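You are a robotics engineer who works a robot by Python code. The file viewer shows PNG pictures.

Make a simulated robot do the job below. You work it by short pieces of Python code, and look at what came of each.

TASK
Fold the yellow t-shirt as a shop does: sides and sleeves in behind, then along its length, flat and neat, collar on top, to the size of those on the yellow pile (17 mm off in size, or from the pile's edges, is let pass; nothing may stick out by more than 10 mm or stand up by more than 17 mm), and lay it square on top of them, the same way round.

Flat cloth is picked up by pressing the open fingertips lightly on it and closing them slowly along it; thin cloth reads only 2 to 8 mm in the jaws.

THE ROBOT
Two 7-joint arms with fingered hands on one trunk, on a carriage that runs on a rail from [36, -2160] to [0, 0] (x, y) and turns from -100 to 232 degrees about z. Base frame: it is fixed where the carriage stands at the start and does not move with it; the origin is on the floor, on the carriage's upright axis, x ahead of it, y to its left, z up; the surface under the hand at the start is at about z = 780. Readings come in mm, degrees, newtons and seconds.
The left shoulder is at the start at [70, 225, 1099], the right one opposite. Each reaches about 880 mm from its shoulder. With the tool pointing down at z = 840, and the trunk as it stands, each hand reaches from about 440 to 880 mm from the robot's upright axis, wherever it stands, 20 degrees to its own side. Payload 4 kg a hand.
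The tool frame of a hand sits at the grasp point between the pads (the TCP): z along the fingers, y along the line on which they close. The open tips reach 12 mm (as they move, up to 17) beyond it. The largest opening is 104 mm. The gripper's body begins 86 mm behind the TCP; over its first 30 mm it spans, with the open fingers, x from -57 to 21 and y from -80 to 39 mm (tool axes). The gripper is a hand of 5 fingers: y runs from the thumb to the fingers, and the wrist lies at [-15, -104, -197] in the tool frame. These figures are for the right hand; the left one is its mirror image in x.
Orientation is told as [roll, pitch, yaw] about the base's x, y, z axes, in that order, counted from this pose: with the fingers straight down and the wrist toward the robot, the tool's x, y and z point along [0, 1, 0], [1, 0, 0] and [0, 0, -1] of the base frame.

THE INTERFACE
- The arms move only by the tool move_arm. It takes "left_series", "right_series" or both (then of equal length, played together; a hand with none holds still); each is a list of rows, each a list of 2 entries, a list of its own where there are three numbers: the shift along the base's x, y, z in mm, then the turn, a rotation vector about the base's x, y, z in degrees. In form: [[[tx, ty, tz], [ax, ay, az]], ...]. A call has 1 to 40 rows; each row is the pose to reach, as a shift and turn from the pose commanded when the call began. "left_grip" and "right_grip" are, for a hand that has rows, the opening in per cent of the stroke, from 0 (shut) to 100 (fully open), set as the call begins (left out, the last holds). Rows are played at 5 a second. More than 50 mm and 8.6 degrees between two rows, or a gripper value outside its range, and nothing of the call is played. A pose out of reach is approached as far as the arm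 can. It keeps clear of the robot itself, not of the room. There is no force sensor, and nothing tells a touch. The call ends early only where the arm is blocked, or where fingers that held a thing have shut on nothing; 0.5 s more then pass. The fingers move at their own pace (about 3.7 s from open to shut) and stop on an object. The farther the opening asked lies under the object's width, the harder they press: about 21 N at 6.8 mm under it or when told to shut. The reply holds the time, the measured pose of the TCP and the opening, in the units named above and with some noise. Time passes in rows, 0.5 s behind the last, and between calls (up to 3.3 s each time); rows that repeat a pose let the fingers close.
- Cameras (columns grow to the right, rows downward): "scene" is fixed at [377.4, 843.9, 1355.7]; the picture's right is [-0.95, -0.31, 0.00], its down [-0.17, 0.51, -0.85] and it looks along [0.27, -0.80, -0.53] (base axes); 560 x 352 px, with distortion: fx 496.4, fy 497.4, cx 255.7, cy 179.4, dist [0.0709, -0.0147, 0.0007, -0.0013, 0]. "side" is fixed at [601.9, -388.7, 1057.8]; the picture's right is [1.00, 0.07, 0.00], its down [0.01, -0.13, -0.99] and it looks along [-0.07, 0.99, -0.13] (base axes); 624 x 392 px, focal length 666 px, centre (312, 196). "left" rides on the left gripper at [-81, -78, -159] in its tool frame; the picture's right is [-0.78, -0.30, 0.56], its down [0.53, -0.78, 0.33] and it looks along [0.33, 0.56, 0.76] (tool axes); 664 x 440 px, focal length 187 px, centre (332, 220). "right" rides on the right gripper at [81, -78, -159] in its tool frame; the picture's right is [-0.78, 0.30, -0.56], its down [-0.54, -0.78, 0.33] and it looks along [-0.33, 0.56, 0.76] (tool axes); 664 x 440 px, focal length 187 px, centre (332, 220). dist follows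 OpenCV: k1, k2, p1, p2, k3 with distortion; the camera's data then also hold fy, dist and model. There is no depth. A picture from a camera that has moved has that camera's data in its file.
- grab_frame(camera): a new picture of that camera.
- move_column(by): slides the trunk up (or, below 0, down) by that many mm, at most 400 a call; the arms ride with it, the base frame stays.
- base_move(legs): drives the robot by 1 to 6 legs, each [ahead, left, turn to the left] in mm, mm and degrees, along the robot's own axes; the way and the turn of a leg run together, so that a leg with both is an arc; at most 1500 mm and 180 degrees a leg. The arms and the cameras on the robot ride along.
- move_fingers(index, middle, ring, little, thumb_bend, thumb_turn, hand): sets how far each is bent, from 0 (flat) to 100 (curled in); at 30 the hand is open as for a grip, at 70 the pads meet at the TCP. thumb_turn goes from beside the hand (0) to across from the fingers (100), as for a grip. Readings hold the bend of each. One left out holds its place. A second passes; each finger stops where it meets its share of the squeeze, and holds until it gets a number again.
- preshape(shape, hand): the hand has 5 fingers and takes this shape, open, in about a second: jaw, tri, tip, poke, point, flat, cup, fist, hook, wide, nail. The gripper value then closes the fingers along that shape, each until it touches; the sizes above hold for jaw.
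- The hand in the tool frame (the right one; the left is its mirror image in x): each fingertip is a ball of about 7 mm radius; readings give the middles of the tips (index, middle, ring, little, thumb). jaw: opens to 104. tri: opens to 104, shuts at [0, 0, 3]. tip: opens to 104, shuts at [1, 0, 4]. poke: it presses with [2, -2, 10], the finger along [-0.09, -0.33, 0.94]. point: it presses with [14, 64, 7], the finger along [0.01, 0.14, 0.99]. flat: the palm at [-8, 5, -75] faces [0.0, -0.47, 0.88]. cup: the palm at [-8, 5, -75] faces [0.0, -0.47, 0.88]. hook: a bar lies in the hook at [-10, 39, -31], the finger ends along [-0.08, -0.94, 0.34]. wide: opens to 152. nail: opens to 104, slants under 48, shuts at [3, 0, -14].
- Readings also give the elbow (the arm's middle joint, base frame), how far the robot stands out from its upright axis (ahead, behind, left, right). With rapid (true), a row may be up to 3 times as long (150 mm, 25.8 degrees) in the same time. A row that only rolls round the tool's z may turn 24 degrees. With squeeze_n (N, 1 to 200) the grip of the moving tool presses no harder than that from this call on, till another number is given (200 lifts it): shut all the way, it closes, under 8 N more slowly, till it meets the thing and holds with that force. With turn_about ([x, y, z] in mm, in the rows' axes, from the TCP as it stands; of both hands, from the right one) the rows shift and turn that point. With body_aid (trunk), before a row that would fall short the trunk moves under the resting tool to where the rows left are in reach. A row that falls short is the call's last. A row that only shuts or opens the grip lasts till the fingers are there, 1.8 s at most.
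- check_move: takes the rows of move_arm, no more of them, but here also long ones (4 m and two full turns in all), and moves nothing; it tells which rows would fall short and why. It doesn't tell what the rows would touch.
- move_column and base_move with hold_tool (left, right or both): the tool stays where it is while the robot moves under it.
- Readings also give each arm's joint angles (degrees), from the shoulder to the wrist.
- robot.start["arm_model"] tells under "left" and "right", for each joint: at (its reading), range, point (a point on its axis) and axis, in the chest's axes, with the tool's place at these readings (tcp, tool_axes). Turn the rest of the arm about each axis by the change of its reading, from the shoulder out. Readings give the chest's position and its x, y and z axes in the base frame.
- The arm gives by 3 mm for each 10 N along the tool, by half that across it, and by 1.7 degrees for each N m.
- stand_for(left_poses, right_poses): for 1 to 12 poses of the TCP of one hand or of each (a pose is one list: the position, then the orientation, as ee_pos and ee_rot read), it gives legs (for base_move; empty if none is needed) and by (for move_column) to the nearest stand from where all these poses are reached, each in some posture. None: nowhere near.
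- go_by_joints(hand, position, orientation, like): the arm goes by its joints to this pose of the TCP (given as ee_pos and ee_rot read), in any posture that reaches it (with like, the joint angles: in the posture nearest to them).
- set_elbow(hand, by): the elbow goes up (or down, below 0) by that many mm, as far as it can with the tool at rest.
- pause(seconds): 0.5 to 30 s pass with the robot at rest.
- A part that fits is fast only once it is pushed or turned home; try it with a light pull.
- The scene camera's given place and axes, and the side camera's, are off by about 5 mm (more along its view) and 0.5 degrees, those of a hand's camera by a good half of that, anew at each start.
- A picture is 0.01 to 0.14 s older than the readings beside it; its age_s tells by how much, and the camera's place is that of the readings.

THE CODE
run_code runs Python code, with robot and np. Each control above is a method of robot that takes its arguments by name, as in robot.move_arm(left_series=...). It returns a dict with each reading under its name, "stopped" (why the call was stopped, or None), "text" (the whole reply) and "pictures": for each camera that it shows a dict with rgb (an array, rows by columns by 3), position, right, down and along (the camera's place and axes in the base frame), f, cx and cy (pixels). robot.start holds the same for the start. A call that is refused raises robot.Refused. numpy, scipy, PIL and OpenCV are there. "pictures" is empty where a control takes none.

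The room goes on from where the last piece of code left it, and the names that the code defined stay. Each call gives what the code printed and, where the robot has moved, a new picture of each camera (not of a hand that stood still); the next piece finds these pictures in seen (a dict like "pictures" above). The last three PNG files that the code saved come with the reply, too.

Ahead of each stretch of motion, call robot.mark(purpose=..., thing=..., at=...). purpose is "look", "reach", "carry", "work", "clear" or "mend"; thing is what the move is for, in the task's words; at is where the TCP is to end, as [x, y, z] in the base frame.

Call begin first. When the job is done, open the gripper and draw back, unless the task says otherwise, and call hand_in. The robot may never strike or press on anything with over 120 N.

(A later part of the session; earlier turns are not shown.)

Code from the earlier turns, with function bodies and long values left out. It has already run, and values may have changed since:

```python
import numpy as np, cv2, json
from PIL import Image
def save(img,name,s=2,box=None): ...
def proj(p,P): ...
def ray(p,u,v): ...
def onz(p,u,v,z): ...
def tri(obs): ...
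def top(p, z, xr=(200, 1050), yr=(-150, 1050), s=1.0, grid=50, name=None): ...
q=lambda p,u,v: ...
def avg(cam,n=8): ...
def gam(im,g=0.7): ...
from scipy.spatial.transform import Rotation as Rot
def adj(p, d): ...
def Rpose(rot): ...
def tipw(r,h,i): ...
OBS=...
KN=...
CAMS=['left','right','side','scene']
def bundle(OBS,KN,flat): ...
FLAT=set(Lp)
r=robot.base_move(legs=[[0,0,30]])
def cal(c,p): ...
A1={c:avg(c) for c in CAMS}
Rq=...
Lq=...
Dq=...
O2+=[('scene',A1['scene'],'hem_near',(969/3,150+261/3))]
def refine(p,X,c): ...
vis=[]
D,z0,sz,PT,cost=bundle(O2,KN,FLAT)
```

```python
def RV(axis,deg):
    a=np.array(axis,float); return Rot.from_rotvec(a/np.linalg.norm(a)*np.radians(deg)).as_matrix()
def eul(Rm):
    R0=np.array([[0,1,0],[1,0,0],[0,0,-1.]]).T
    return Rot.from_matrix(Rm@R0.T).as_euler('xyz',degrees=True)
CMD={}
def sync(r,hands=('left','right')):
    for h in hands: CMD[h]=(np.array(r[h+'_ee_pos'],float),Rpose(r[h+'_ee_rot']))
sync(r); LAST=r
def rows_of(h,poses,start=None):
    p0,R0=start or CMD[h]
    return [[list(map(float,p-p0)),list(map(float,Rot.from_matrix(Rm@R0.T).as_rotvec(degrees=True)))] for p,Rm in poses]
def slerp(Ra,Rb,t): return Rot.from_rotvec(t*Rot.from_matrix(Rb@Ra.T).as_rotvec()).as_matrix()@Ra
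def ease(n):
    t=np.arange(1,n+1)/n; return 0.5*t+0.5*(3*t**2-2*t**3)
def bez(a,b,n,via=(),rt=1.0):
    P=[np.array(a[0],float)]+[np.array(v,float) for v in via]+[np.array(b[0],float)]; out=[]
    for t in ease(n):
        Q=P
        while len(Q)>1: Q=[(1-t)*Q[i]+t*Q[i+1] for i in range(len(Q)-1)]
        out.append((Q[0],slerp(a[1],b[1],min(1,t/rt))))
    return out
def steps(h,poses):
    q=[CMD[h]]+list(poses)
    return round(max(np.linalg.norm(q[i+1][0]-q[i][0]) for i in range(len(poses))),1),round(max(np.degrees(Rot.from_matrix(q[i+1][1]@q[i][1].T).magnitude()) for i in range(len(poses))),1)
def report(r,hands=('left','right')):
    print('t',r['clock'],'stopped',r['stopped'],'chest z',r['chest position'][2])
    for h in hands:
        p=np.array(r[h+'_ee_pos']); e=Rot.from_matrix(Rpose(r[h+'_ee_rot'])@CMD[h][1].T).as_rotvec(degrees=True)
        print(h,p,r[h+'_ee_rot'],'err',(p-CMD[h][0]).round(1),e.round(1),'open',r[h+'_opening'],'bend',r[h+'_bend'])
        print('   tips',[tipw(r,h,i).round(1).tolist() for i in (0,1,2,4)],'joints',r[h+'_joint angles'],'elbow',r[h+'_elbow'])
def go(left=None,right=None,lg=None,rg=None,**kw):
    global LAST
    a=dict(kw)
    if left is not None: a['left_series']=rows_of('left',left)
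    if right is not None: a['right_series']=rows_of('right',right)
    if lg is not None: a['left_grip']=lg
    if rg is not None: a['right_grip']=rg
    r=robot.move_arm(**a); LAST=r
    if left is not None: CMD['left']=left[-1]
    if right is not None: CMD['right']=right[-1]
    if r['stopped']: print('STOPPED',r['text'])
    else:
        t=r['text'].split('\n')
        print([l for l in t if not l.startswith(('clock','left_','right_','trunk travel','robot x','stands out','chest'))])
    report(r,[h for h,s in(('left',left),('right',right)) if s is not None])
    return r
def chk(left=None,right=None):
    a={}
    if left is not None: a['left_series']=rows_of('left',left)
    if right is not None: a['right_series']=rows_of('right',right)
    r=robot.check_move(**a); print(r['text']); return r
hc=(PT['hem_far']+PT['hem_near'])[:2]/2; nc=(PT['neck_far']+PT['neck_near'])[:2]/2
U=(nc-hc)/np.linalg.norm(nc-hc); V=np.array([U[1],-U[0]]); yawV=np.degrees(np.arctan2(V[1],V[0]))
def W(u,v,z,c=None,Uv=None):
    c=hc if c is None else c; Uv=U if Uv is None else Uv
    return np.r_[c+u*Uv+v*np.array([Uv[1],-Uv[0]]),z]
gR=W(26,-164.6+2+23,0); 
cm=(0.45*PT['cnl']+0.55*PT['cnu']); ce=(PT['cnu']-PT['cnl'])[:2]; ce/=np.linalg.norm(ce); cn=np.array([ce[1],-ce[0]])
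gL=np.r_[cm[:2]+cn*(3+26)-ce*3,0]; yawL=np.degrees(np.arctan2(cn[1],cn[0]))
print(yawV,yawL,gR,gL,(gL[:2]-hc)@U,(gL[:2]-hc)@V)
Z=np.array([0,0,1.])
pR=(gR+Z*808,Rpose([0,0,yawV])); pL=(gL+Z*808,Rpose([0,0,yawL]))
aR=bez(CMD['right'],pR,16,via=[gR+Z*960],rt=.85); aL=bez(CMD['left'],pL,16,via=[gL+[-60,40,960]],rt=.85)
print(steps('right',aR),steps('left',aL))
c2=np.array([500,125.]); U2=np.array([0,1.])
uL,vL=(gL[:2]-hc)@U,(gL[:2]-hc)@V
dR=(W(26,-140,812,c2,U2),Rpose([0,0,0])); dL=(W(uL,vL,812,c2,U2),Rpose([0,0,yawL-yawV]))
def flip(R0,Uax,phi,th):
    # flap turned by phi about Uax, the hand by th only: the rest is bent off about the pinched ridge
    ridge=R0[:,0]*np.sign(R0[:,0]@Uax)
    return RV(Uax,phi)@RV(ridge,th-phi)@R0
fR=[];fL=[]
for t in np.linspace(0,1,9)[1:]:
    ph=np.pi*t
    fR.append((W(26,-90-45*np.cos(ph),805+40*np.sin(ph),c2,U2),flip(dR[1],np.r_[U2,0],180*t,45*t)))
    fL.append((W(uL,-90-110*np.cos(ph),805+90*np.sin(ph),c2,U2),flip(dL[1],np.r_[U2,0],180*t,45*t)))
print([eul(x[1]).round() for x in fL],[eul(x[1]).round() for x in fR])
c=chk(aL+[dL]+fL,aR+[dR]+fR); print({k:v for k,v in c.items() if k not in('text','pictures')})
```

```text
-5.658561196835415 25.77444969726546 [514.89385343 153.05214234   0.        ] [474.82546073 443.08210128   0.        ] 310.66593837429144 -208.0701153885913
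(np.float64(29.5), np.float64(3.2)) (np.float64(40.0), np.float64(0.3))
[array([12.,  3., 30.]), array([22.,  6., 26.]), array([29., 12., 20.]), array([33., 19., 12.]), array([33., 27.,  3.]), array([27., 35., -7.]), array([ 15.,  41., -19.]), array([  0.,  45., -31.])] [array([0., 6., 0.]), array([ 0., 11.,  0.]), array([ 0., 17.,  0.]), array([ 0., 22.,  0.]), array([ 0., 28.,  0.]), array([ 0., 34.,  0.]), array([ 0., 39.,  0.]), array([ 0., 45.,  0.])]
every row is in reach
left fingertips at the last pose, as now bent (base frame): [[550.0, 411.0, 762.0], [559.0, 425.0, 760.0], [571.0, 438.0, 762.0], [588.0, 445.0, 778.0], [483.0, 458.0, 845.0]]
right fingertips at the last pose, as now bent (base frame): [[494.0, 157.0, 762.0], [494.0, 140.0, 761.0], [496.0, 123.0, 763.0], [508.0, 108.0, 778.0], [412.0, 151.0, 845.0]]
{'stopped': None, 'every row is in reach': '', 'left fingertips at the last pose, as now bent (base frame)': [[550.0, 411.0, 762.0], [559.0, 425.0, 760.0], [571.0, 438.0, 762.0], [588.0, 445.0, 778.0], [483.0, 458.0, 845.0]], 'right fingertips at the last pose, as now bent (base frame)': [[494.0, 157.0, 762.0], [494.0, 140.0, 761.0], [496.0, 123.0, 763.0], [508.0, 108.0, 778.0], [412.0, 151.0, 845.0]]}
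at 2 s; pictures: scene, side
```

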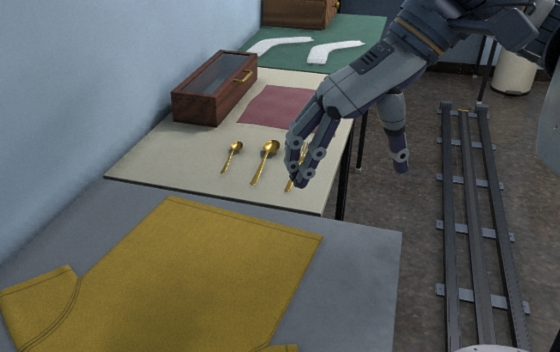

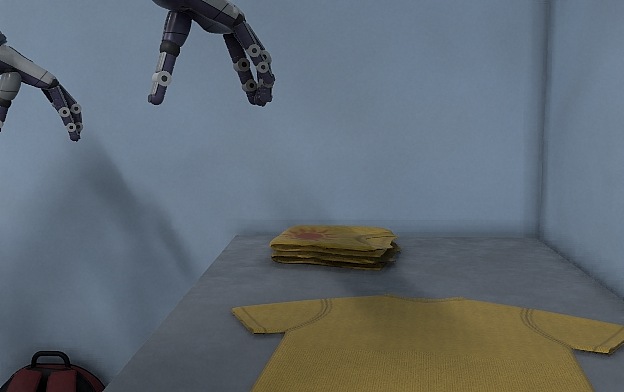

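```python
robot.mark(purpose='reach',thing='near hem corner and near cuff of the yellow t-shirt',at=[float(x) for x in pR[0]])
r=go(aL,aR,lg=37,rg=31)
print(r['left_fingertips'],r['right_fingertips'])
A2={c:avg(c,5) for c in CAMS}
save(gam(A2['right']['rgb']),'a.png',4,(200,130,450,340))
save(gam(A2['left']['rgb']),'b.png',4,(220,130,470,340))
save(gam(A2['side']['rgb']),'c.png',4,(160,200,440,392))
```

```text
["left joints allow a turn about the tool's z of: [140.0, -60.0]", "right joints allow a turn about the tool's z of: [260.0, -80.0]"]
t 6.2 stopped None chest z 1099.6
left [474.3 443.2 807.6] [-0.1, 0.0, 25.8] err [-0.5  0.1 -0.4] [-0.1 -0.   0. ] open 39.4 bend [56.0, 56.0, 55.0, 55.0, 55.0, 100.0]
   tips [[501.0, 449.2, 803.2], [493.2, 464.9, 804.2], [486.7, 479.8, 806.8], [449.9, 431.3, 804.3]] joints [46.5, 28.0, -43.4, 96.0, 28.8, -82.4, 37.7] elbow [77.0, 473.0, 899.0]
right [514.8 153.5 807.8] [0.1, 0.0, -5.6] err [-0.1  0.4 -0.2] [ 0.1 -0.   0.1] open 31.4 bend [58.0, 57.0, 57.0, 57.0, 58.0, 100.0]
   tips [[538.7, 157.7, 803.6], [537.1, 140.6, 804.3], [535.7, 124.0, 808.0], [491.6, 155.4, 804.4]] joints [93.9, 28.7, -111.5, 112.5, -126.2, 90.6, -55.2] elbow [512.0, -135.0, 1113.0]
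[[-6.2, 26.6, 4.4], [11.3, 26.5, 3.4], [27.6, 27.1, 0.8], [42.7, 28.7, -12.0], [-0.1, -27.2, 3.3]] [[6.5, 23.4, 4.2], [-10.7, 23.5, 3.5], [-27.3, 23.7, -0.2], [-42.4, 25.8, -12.3], [-0.4, -23.3, 3.4]]
at 6 s; pictures: scene, right, left, side, a.png, b.png, c.png
```

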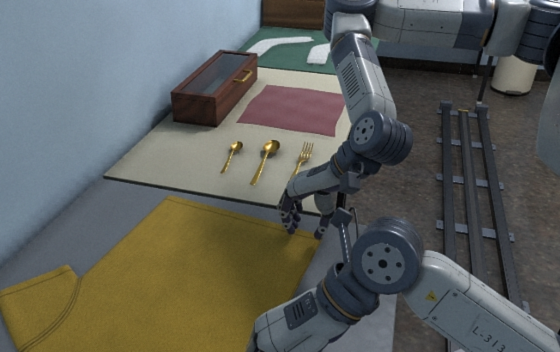

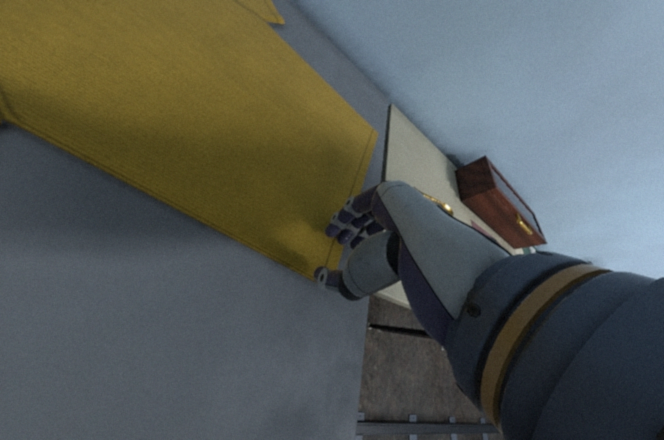

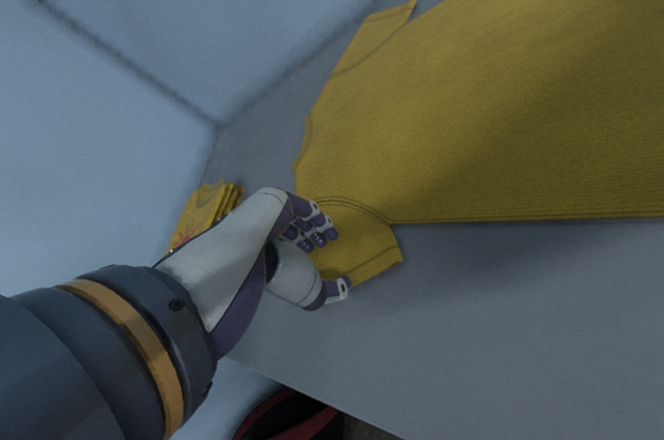

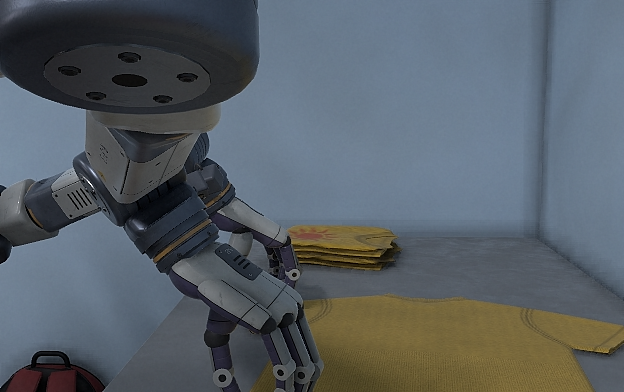

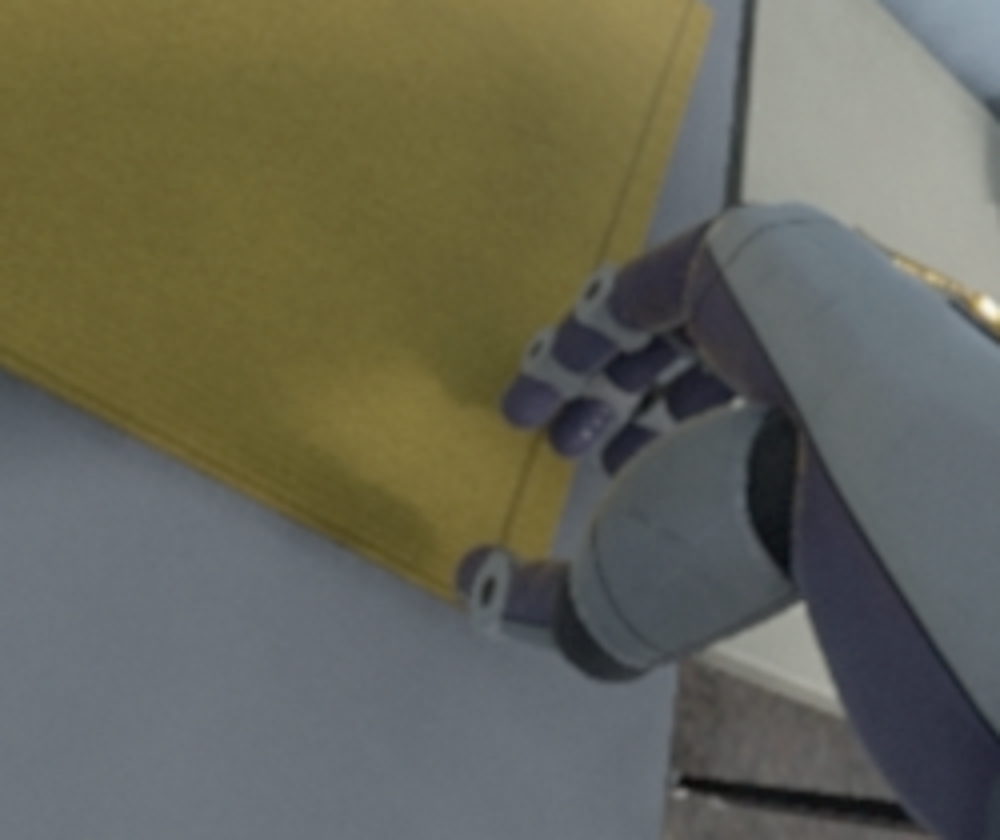

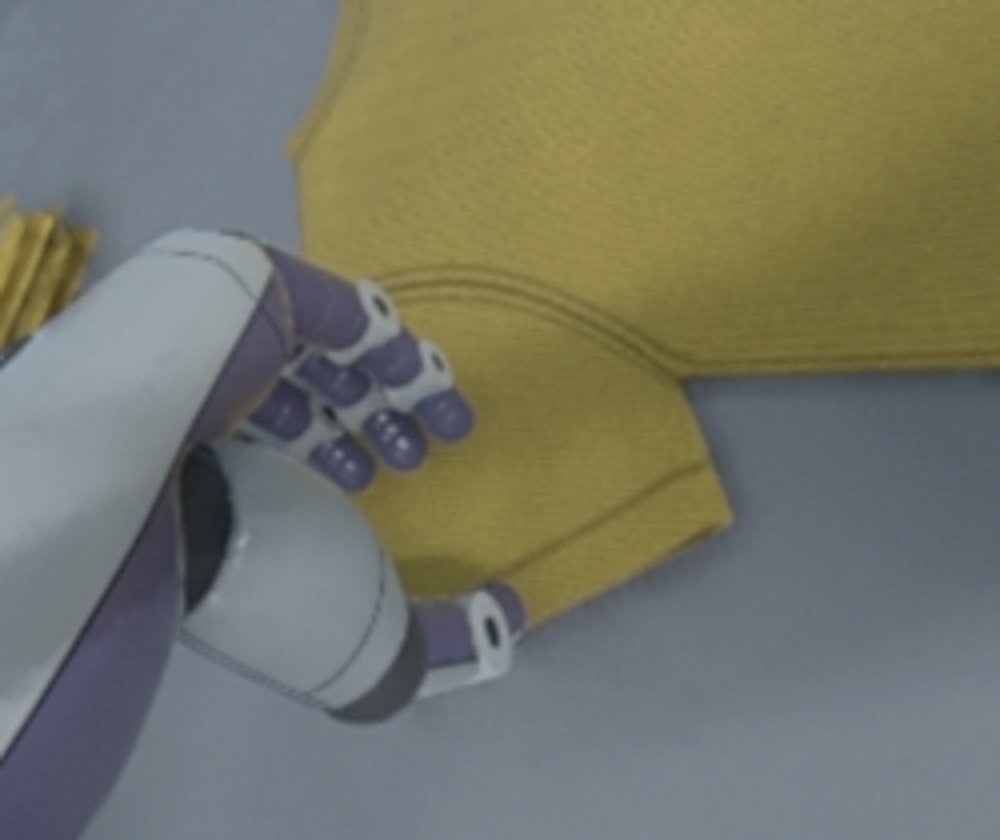

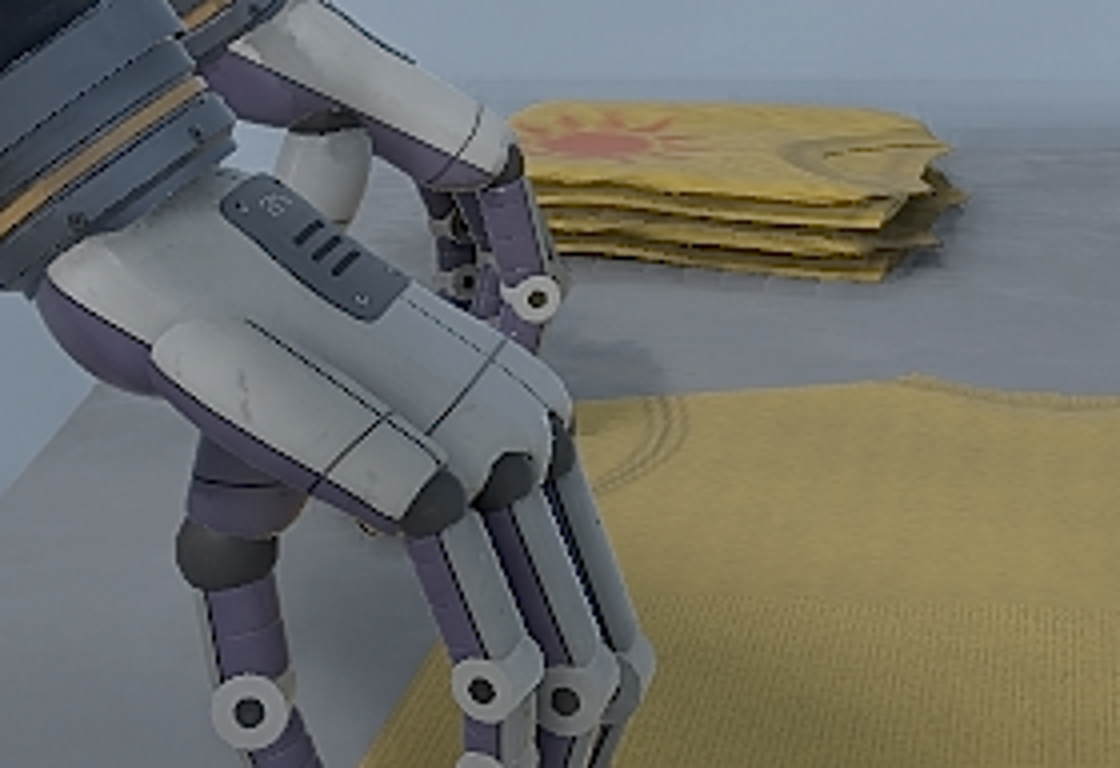

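```python
R2=r
O3=O2+[('left',A2['left'],k,(220+u/4,130+v/4)) for k,(u,v) in dict(pit_near=(683,377),cnl=(733,522),neck_near=(286,150)).items()]
O3+=[('right',A2['right'],'hem_far',(200+713/4,130+10/4)),('right',A2['right'],'cfl',(285,24)),('left',A2['left'],'cfu',(368,17)),('left',A2['left'],'neck_far',(304.5,119.5))]
KN2=KN+[('left',A2['left'],tipw(r,'left',0),(220+448/4,130+418/4),1),('left',A2['left'],tipw(r,'left',1),(220+403/4,130+447/4),1),('left',A2['left'],tipw(r,'left',2),(220+352/4,130+470/4),1),
 ('right',A2['right'],tipw(r,'right',0),(200+526/4,130+402/4),1),('right',A2['right'],tipw(r,'right',1),(200+574/4,130+432/4),1),('right',A2['right'],tipw(r,'right',4),(200+482/4,130+570/4),1)]
for c,p,X,uv,s in KN2: print(c,proj(cal(c,p),X).round(1),np.round(uv,1))
for c,p,k,uv in O3[len(O2):]: print(c,k,proj(cal(c,p),PT[k]).round(1),np.round(uv,1))
D,z0,sz,PT,cost=bundle(O3,KN2,FLAT)
print(z0,sz,cost)
for c in D: print(c,D[c].round(2))
for k in PT: print(k,PT[k].round(1))
def marks(im,pts,xr,yr,s,col=(255,0,0),rad=7):
    for p in pts: cv2.circle(im,(int((yr[1]-p[1])*s),int((xr[1]-p[0])*s)),int(rad*s),col,1)
    return im
xr,yr=(400,620),(80,520)
ims=[marks(top(cal(c,A2[c]),z0,xr,yr,3),[tipw(r,h,i) for h in('left','right') for i in (0,1,2,4)],xr,yr,3) for c in('left','right')]
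Image.fromarray(gam(np.vstack(ims))).save('a.png')
```

```text
side [214.9  94.1] [216.  96.]
side [156.9 141.4] [156.4 141.2]
scene [433.1 306.6] [432.8 307.2]
scene [334.9  82.5] [335.2  82. ]
left [333.3 233.7] [332.  234.5]
left [321.  241.2] [320.8 241.8]
left [308.9 247. ] [308.  247.5]
right [330.4 232.1] [331.5 230.5]
right [342.6 239.6] [343.5 238. ]
right [321.9 274.5] [320.5 272.5]
left pit_near [390.9 224.5] [390.8 224.2]
left cnl [404.6 259.5] [403.2 260.5]
left neck_near [292.1 168.4] [291.5 167.5]
right hem_far [378.2 133. ] [378.2 132.5]
right cfl [285.3  23.4] [285  24]
left cfu [367.5  18.8] [368  17]
left neck_far [304.6 121. ] [304.5 119.5]
784.1115706129116 1.3870692612502271 26.58389928057816
left [ 0.33 -1.62 -1.29  0.1  -0.08 -0.51]
right [-2.15  2.64 -0.4  -0.07  0.14  0.15]
side [ 0.53 -0.97 -4.67 -0.04 -0.14  0.21]
scene [-2.52  0.48  3.41 -0.02  0.03  0.23]
cfl [878.7 337.  785.6]
cfu [944.2 420.8 784.7]
cnl [473.9 378.4 785.2]
cnu [426.3 476.8 783.8]
hem_far [815.1  96.7 783.5]
hem_near [486.9 130.5 783.4]
neck_far [750.3 551.8 784.1]
neck_near [641.2 563.  784.4]
p_cfar [674.3 856.2 811.4]
p_cnear [658.1 753.3 813.7]
p_foldfar [468.3 912.5 818.5]
p_foldnear [443.  743.4 816.9]
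p_hemnear [636.2 706.  783.4]
p_shfar [652.6 889.8 822.1]
p_shnear [631.6 721.7 814.1]
pit_far [843.3 354.4 783.8]
pit_near [511.2 390.1 783.7]
sh_far [830.3 502.5 784. ]
sh_near [553.3 533.  783.5]
sun [506.7 829.6 816.2]
at 6 s; pictures: a.png
```

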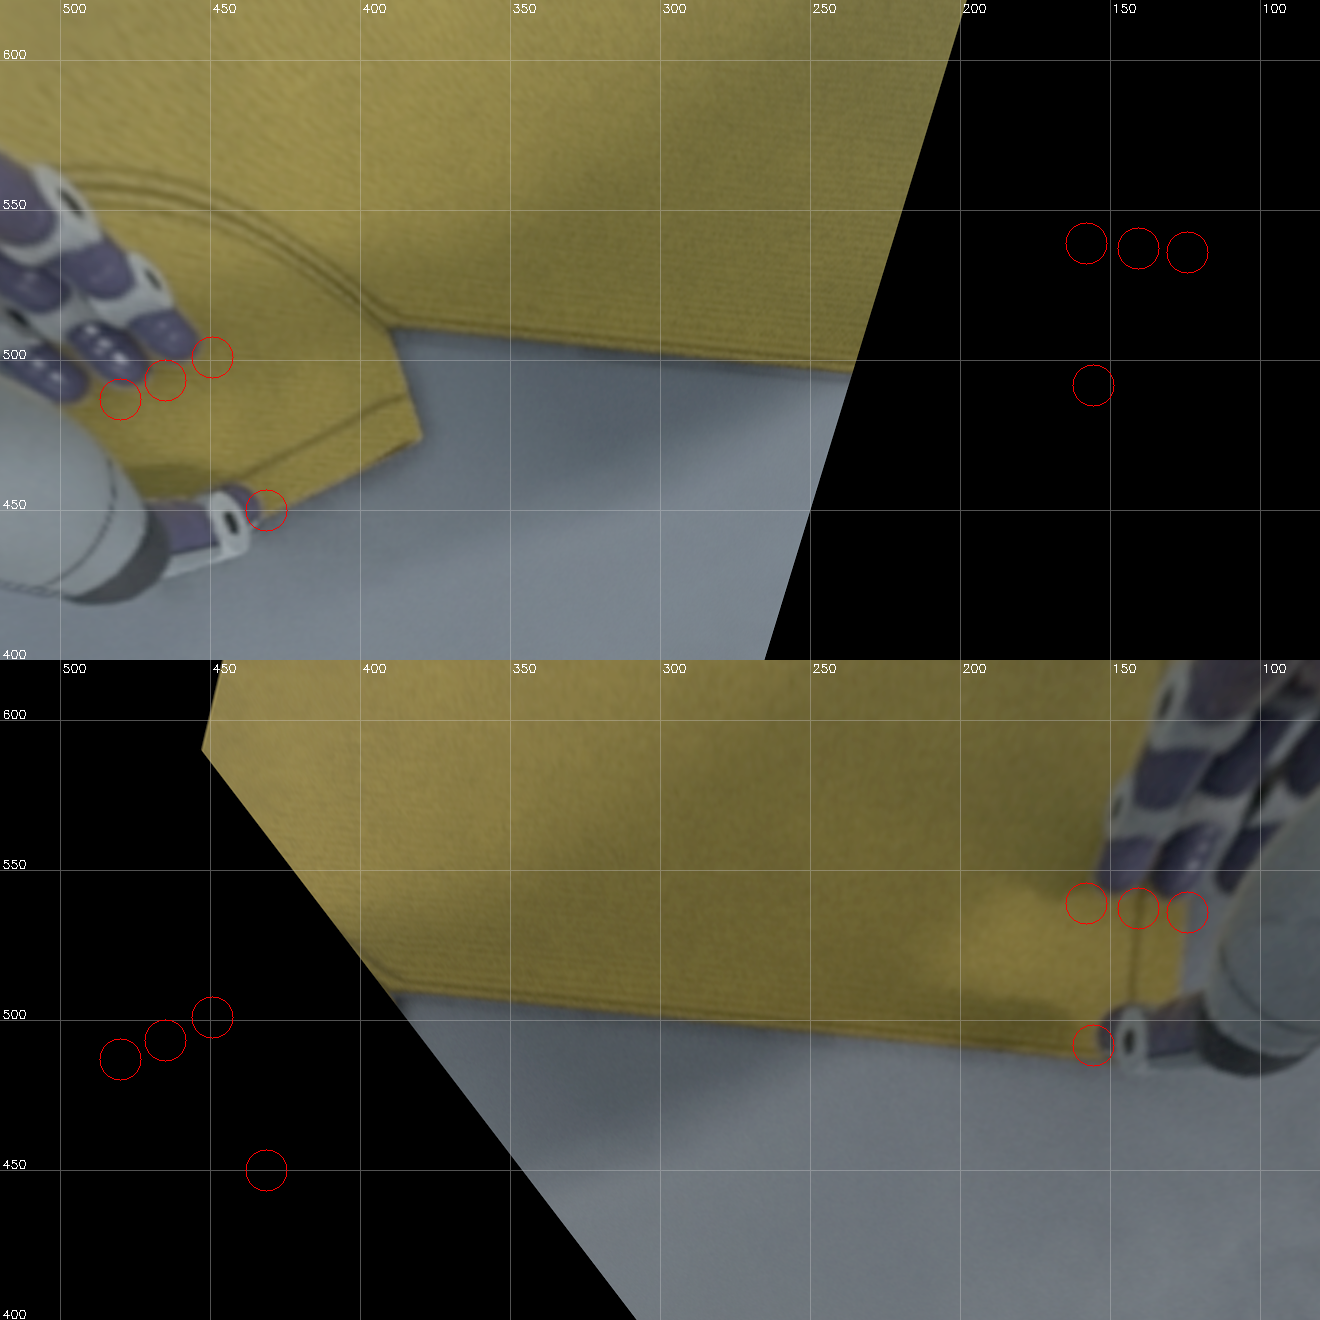

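```python
def shift(h,d,n):
    p,Rm=CMD[h]; return bez((p,Rm),(p+np.array(d,float),Rm),n)
r=go(shift('left',[1,0.5,-17],4),shift('right',[0,0,-17],4))
def zoom(r,name='a.png',hands=('left','right')):
    ims=[]
    for h in hands:
        b=(270,180,430,320) if h=='left' else (234,180,394,320)
        p=avg(h,4)
        ims.append(cv2.resize(gam(p['rgb'],.65)[b[1]:b[3],b[0]:b[2]],None,fx=5,fy=5,interpolation=cv2.INTER_CUBIC))
    Image.fromarray(np.hstack(ims)).save(name)
zoom(r)
```

```text
["left joints allow a turn about the tool's z of: [130.0, -60.0]", "right joints allow a turn about the tool's z of: [260.0, -80.0]"]
t 7.5 stopped None chest z 1099.7
left [475.3 443.5 794.5] [-0.1, -0.3, 25.8] err [-0.5 -0.1  3.5] [ 0.  -0.3  0. ] open 39.7 bend [56.0, 56.0, 55.0, 55.0, 54.0, 100.0]
   tips [[502.0, 449.5, 790.3], [494.3, 465.3, 792.5], [487.7, 480.1, 793.8], [449.9, 432.0, 791.9]] joints [45.3, 27.8, -43.8, 95.0, 27.8, -80.3, 37.6] elbow [75.0, 471.0, 894.0]
right [514.4 153.5 793. ] [0.2, -0.3, -5.6] err [-0.5  0.4  2. ] [ 0.2 -0.3  0.1] open 31.4 bend [58.0, 57.0, 57.0, 57.0, 58.0, 100.0]
   tips [[538.3, 157.7, 788.9], [536.4, 140.7, 789.3], [535.3, 124.0, 793.2], [491.2, 155.4, 789.5]] joints [92.3, 28.2, -112.6, 111.6, -128.1, 89.8, -54.4] elbow [512.0, -132.0, 1104.0]
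at 7 s; pictures: scene, right, left, side, a.png
```

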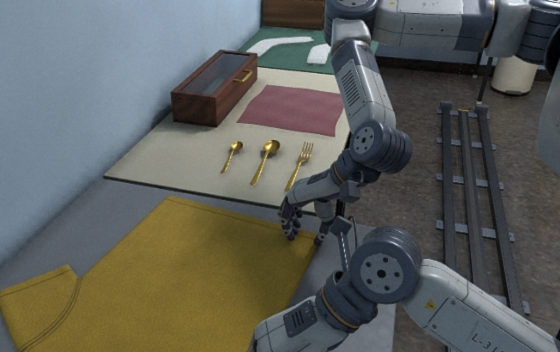

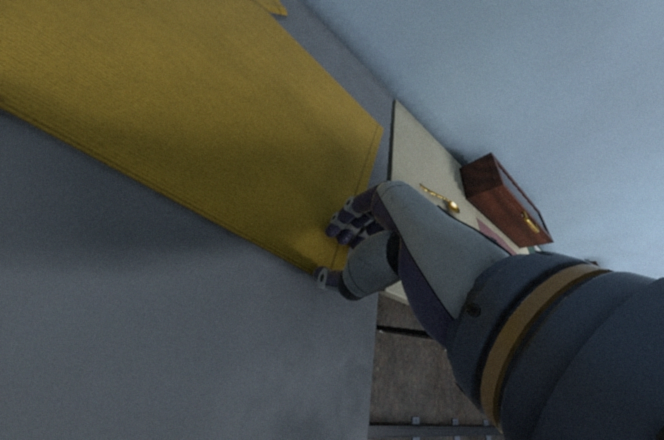

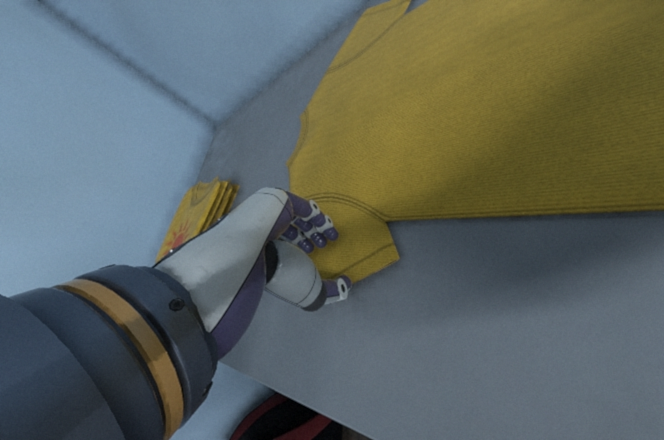

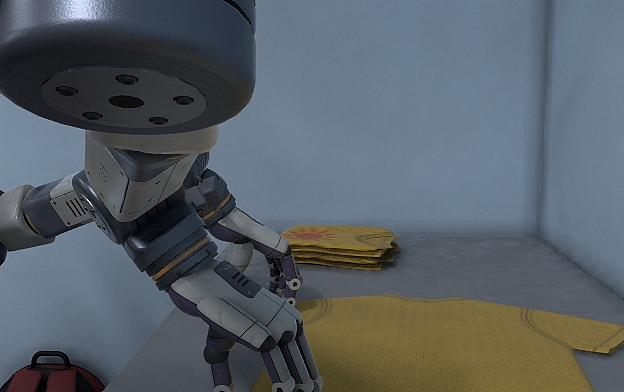

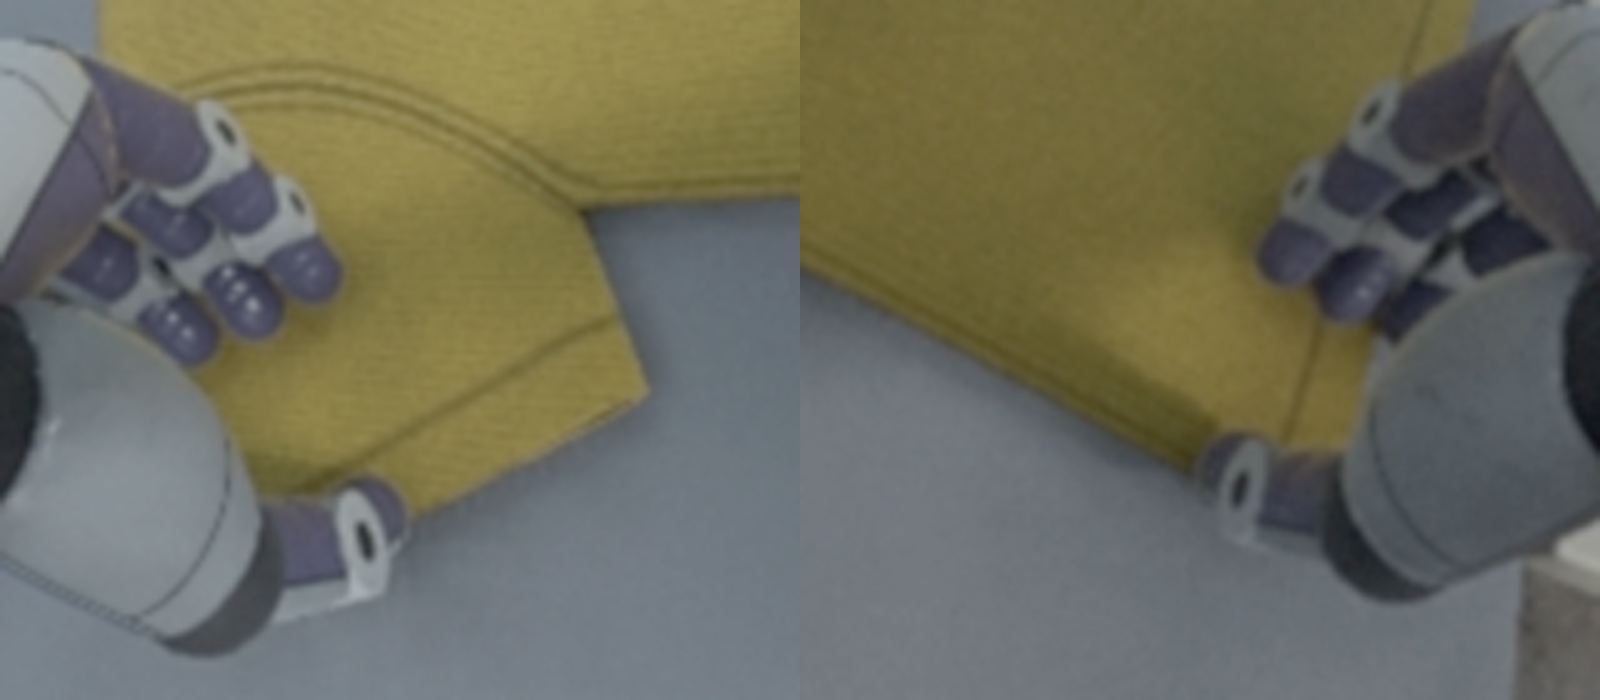

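```python
robot.mark(purpose='reach',thing='near hem corner and near cuff of the yellow t-shirt',at=[515,153,793])
l=shift('left',[0,0,1.8],1); rr=shift('right',[0,0,0.3],1)
r=go(l*8,rr*8,lg=0,rg=0)
zoom(r)
```

```text
["left joints allow a turn about the tool's z of: [130.0, -60.0]", "right joints allow a turn about the tool's z of: [260.0, -80.0]"]
t 9.6 stopped None chest z 1099.5
left [475.2 443.4 795.8] [-0.1, -0.2, 25.8] err [-0.6 -0.2  3. ] [-0.  -0.2  0. ] open 0.0 bend [70.0, 71.0, 72.0, 72.0, 70.0, 100.0]
   tips [[480.0, 438.5, 791.9], [472.5, 455.3, 791.9], [462.7, 468.2, 794.8], [464.8, 439.2, 792.0]] joints [45.5, 27.8, -43.7, 95.1, 27.9, -80.6, 37.6] elbow [75.0, 471.0, 894.0]
right [514.3 153.7 793.1] [0.2, -0.1, -5.5] err [-0.6  0.6  1.8] [ 0.2 -0.1  0.2] open 0.0 bend [69.0, 71.0, 72.0, 72.0, 70.0, 100.0]
   tips [[519.2, 161.4, 788.0], [516.2, 142.1, 789.1], [512.3, 126.5, 791.7], [506.7, 154.6, 789.3]] joints [92.3, 28.2, -112.5, 111.6, -127.9, 89.7, -54.5] elbow [512.0, -132.0, 1104.0]
at 11 s; pictures: scene, right, left, side, a.png
```

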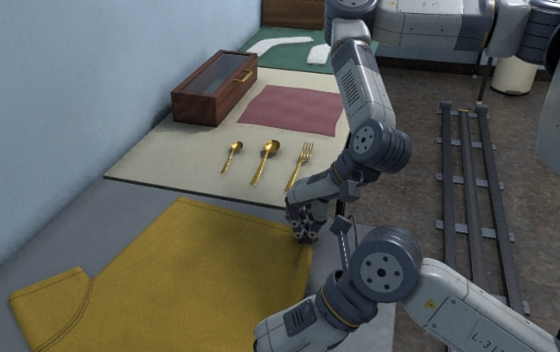

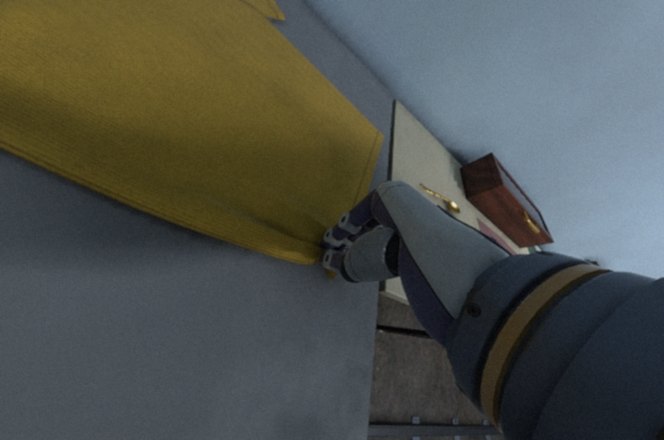

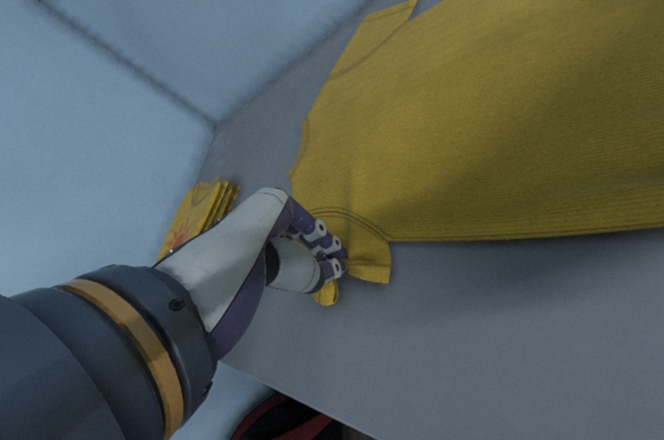

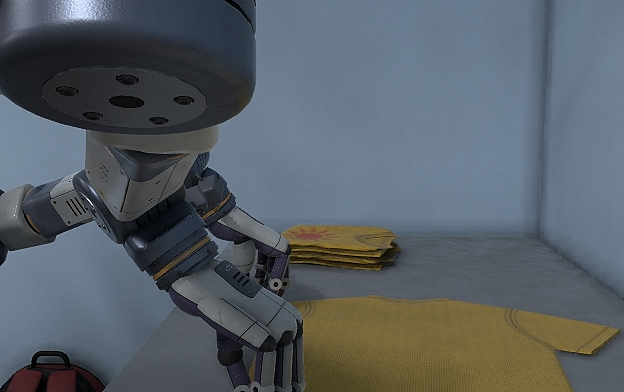

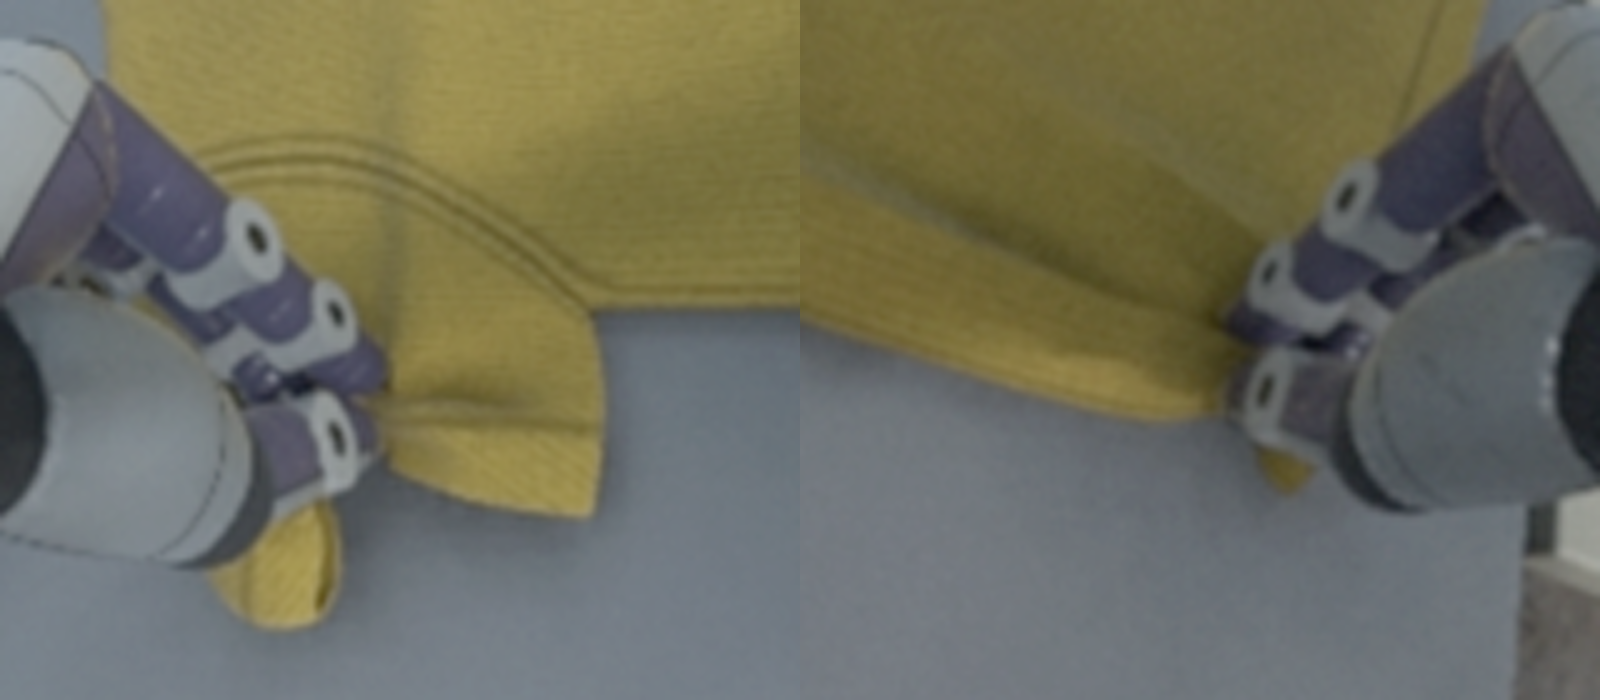

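```python
robot.mark(purpose='work',thing='draw the yellow t-shirt nearer by its near edge',at=[360,151,812])
r=go(shift('left',[-14,0,22],4),shift('right',[-12,0,22],4))
zoom(r)
```

```text
["left joints allow a turn about the tool's z of: [150.0, -150.0]", "right joints allow a turn about the tool's z of: [260.0, -80.0]"]
t 12.2 stopped None chest z 1099.5
left [461.3 443.8 814.9] [-0.1, 0.0, 25.8] err [-0.5  0.2  0.1] [-0.1 -0.   0. ] open 0.0 bend [71.0, 71.0, 72.0, 72.0, 70.0, 100.0]
   tips [[465.2, 437.9, 811.9], [460.9, 454.2, 810.5], [448.8, 468.6, 814.0], [452.9, 441.0, 811.4]] joints [45.7, 29.6, -42.4, 99.2, 29.5, -83.9, 38.0] elbow [68.0, 478.0, 899.0]
right [502.2 153.5 813.4] [0.1, 0.0, -5.6] err [-0.7  0.4  0.1] [ 0.1 -0.   0.1] open 0.0 bend [69.0, 71.0, 72.0, 72.0, 70.0, 100.0]
   tips [[507.1, 161.2, 808.3], [504.1, 141.9, 809.4], [500.1, 126.3, 812.1], [494.8, 154.3, 809.2]] joints [94.2, 28.1, -110.9, 114.3, -125.4, 92.4, -53.8] elbow [512.0, -132.0, 1115.0]
at 14 s; pictures: scene, right, left, side, a.png
```

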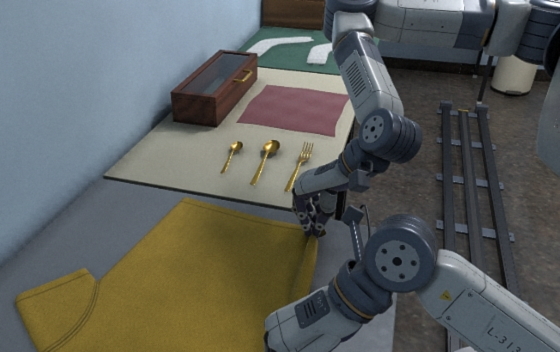

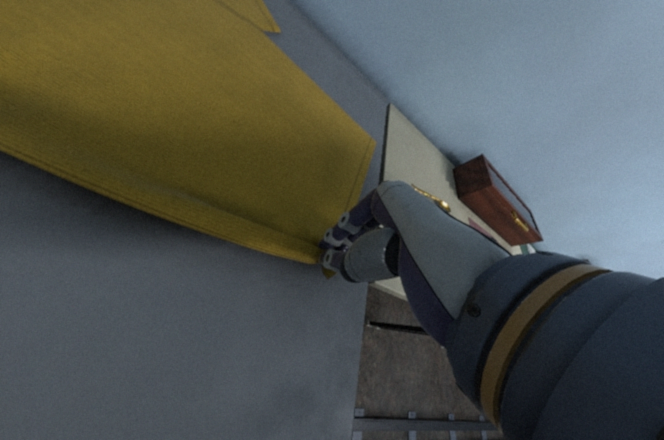

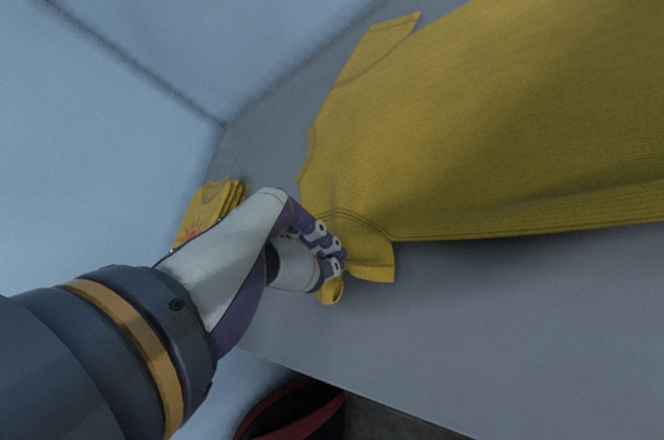

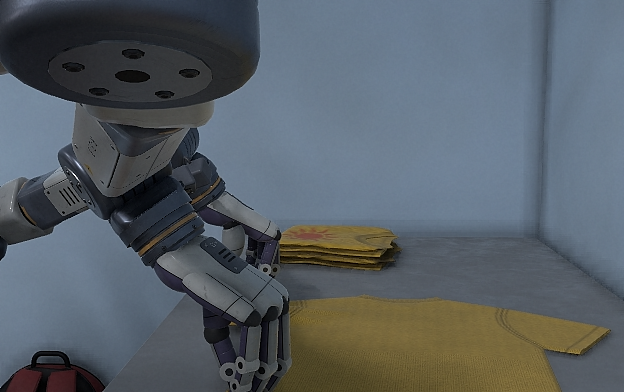

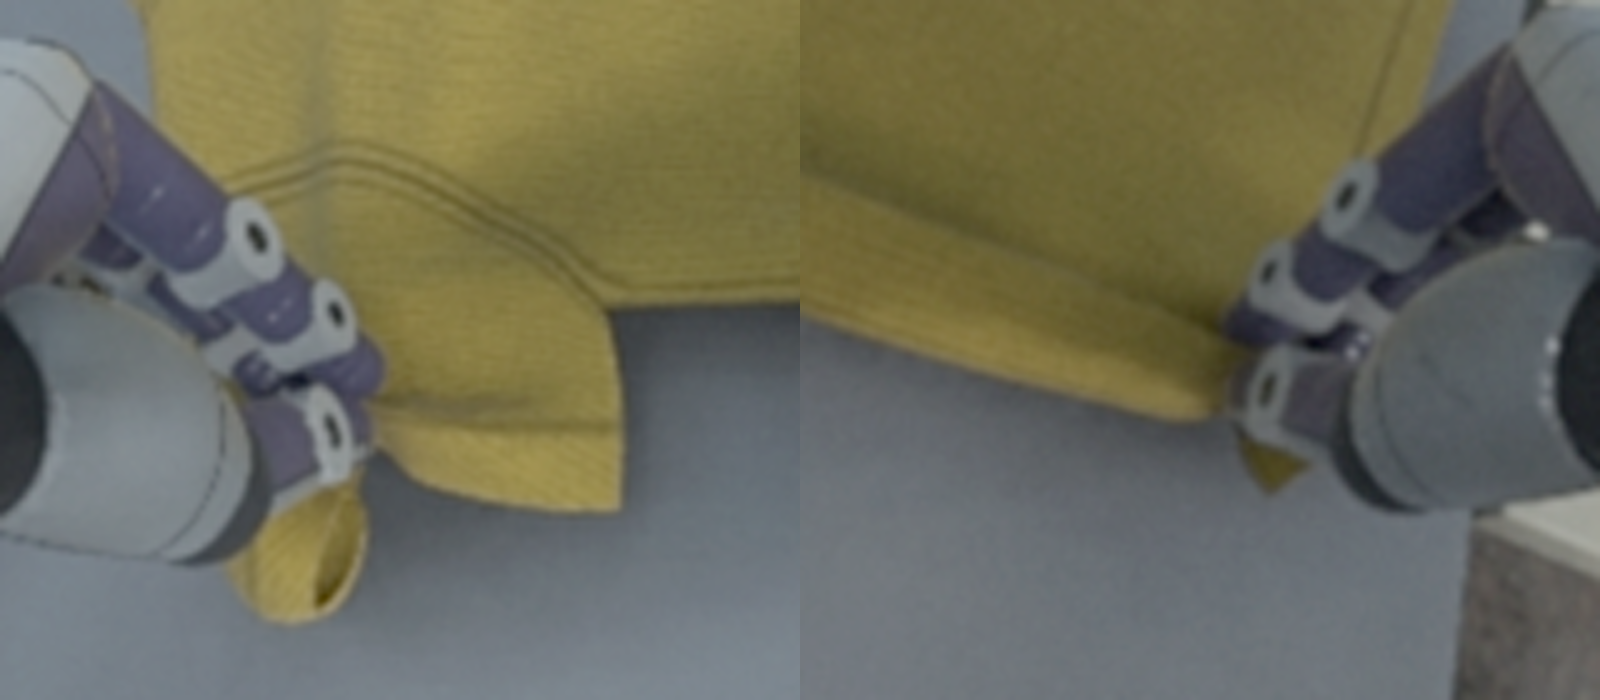

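```python
robot.mark(purpose='work',thing='draw the yellow t-shirt nearer by its near edge',at=[377,136,812])
dR=(np.array([377,136,812.]),Rpose([0,0,0])); dL=(np.array([306,429,814.]),Rpose([0,0,yawL-yawV]))
aL=bez(CMD['left'],dL,12); aR=bez(CMD['right'],dR,12)
r=go(aL,aR)
def views(z=784,xr=(250,830),yr=(50,650),s=1.3,cams=('left','right','scene','side'),name='b.png',n=4,pts=()):
    A={c:avg(c,n) for c in cams}
    ims=[marks(gam(top(cal(c,A[c]),z,xr,yr,s),.75),pts,xr,yr,s,rad=3) for c in cams]
    if len(ims)==4: im=np.vstack([np.hstack(ims[:2]),np.hstack(ims[2:])])
    else: im=np.hstack(ims)
    Image.fromarray(im).save(name); return A
zoom(r); A3=views()
```

```text
["left joints allow a turn about the tool's z of: [230.0, -30.0]", "right joints allow a turn about the tool's z of: [250.0, -100.0]"]
t 16.6 stopped None chest z 1099.1
left [306.1 429.7 813.9] [-0.2, 0.0, 31.4] err [ 0.1  0.7 -0.1] [-0.2 -0.1 -0. ] open 0.0 bend [71.0, 71.0, 72.0, 72.0, 70.0, 100.0]
   tips [[310.5, 424.2, 810.9], [304.7, 440.0, 809.5], [291.2, 453.2, 812.9], [299.0, 425.8, 811.4]] joints [27.7, 48.8, -34.9, 129.8, 30.5, -89.9, 51.9] elbow [-68.0, 506.0, 901.0]
right [376.8 136.7 812.3] [-0.2, -0.1, 0.1] err [-0.2  0.7  0.3] [-0.2 -0.1  0.1] open 0.0 bend [70.0, 71.0, 72.0, 72.0, 70.0, 100.0]
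   tips [[380.5, 143.9, 808.2], [379.4, 125.5, 809.1], [377.4, 109.4, 811.1], [370.2, 135.8, 809.3]] joints [95.1, 17.9, -113.4, 130.6, -122.2, 101.0, -35.1] elbow [501.0, -73.0, 1120.0]
at 21 s; pictures: scene, right, left, side, a.png, b.png
```

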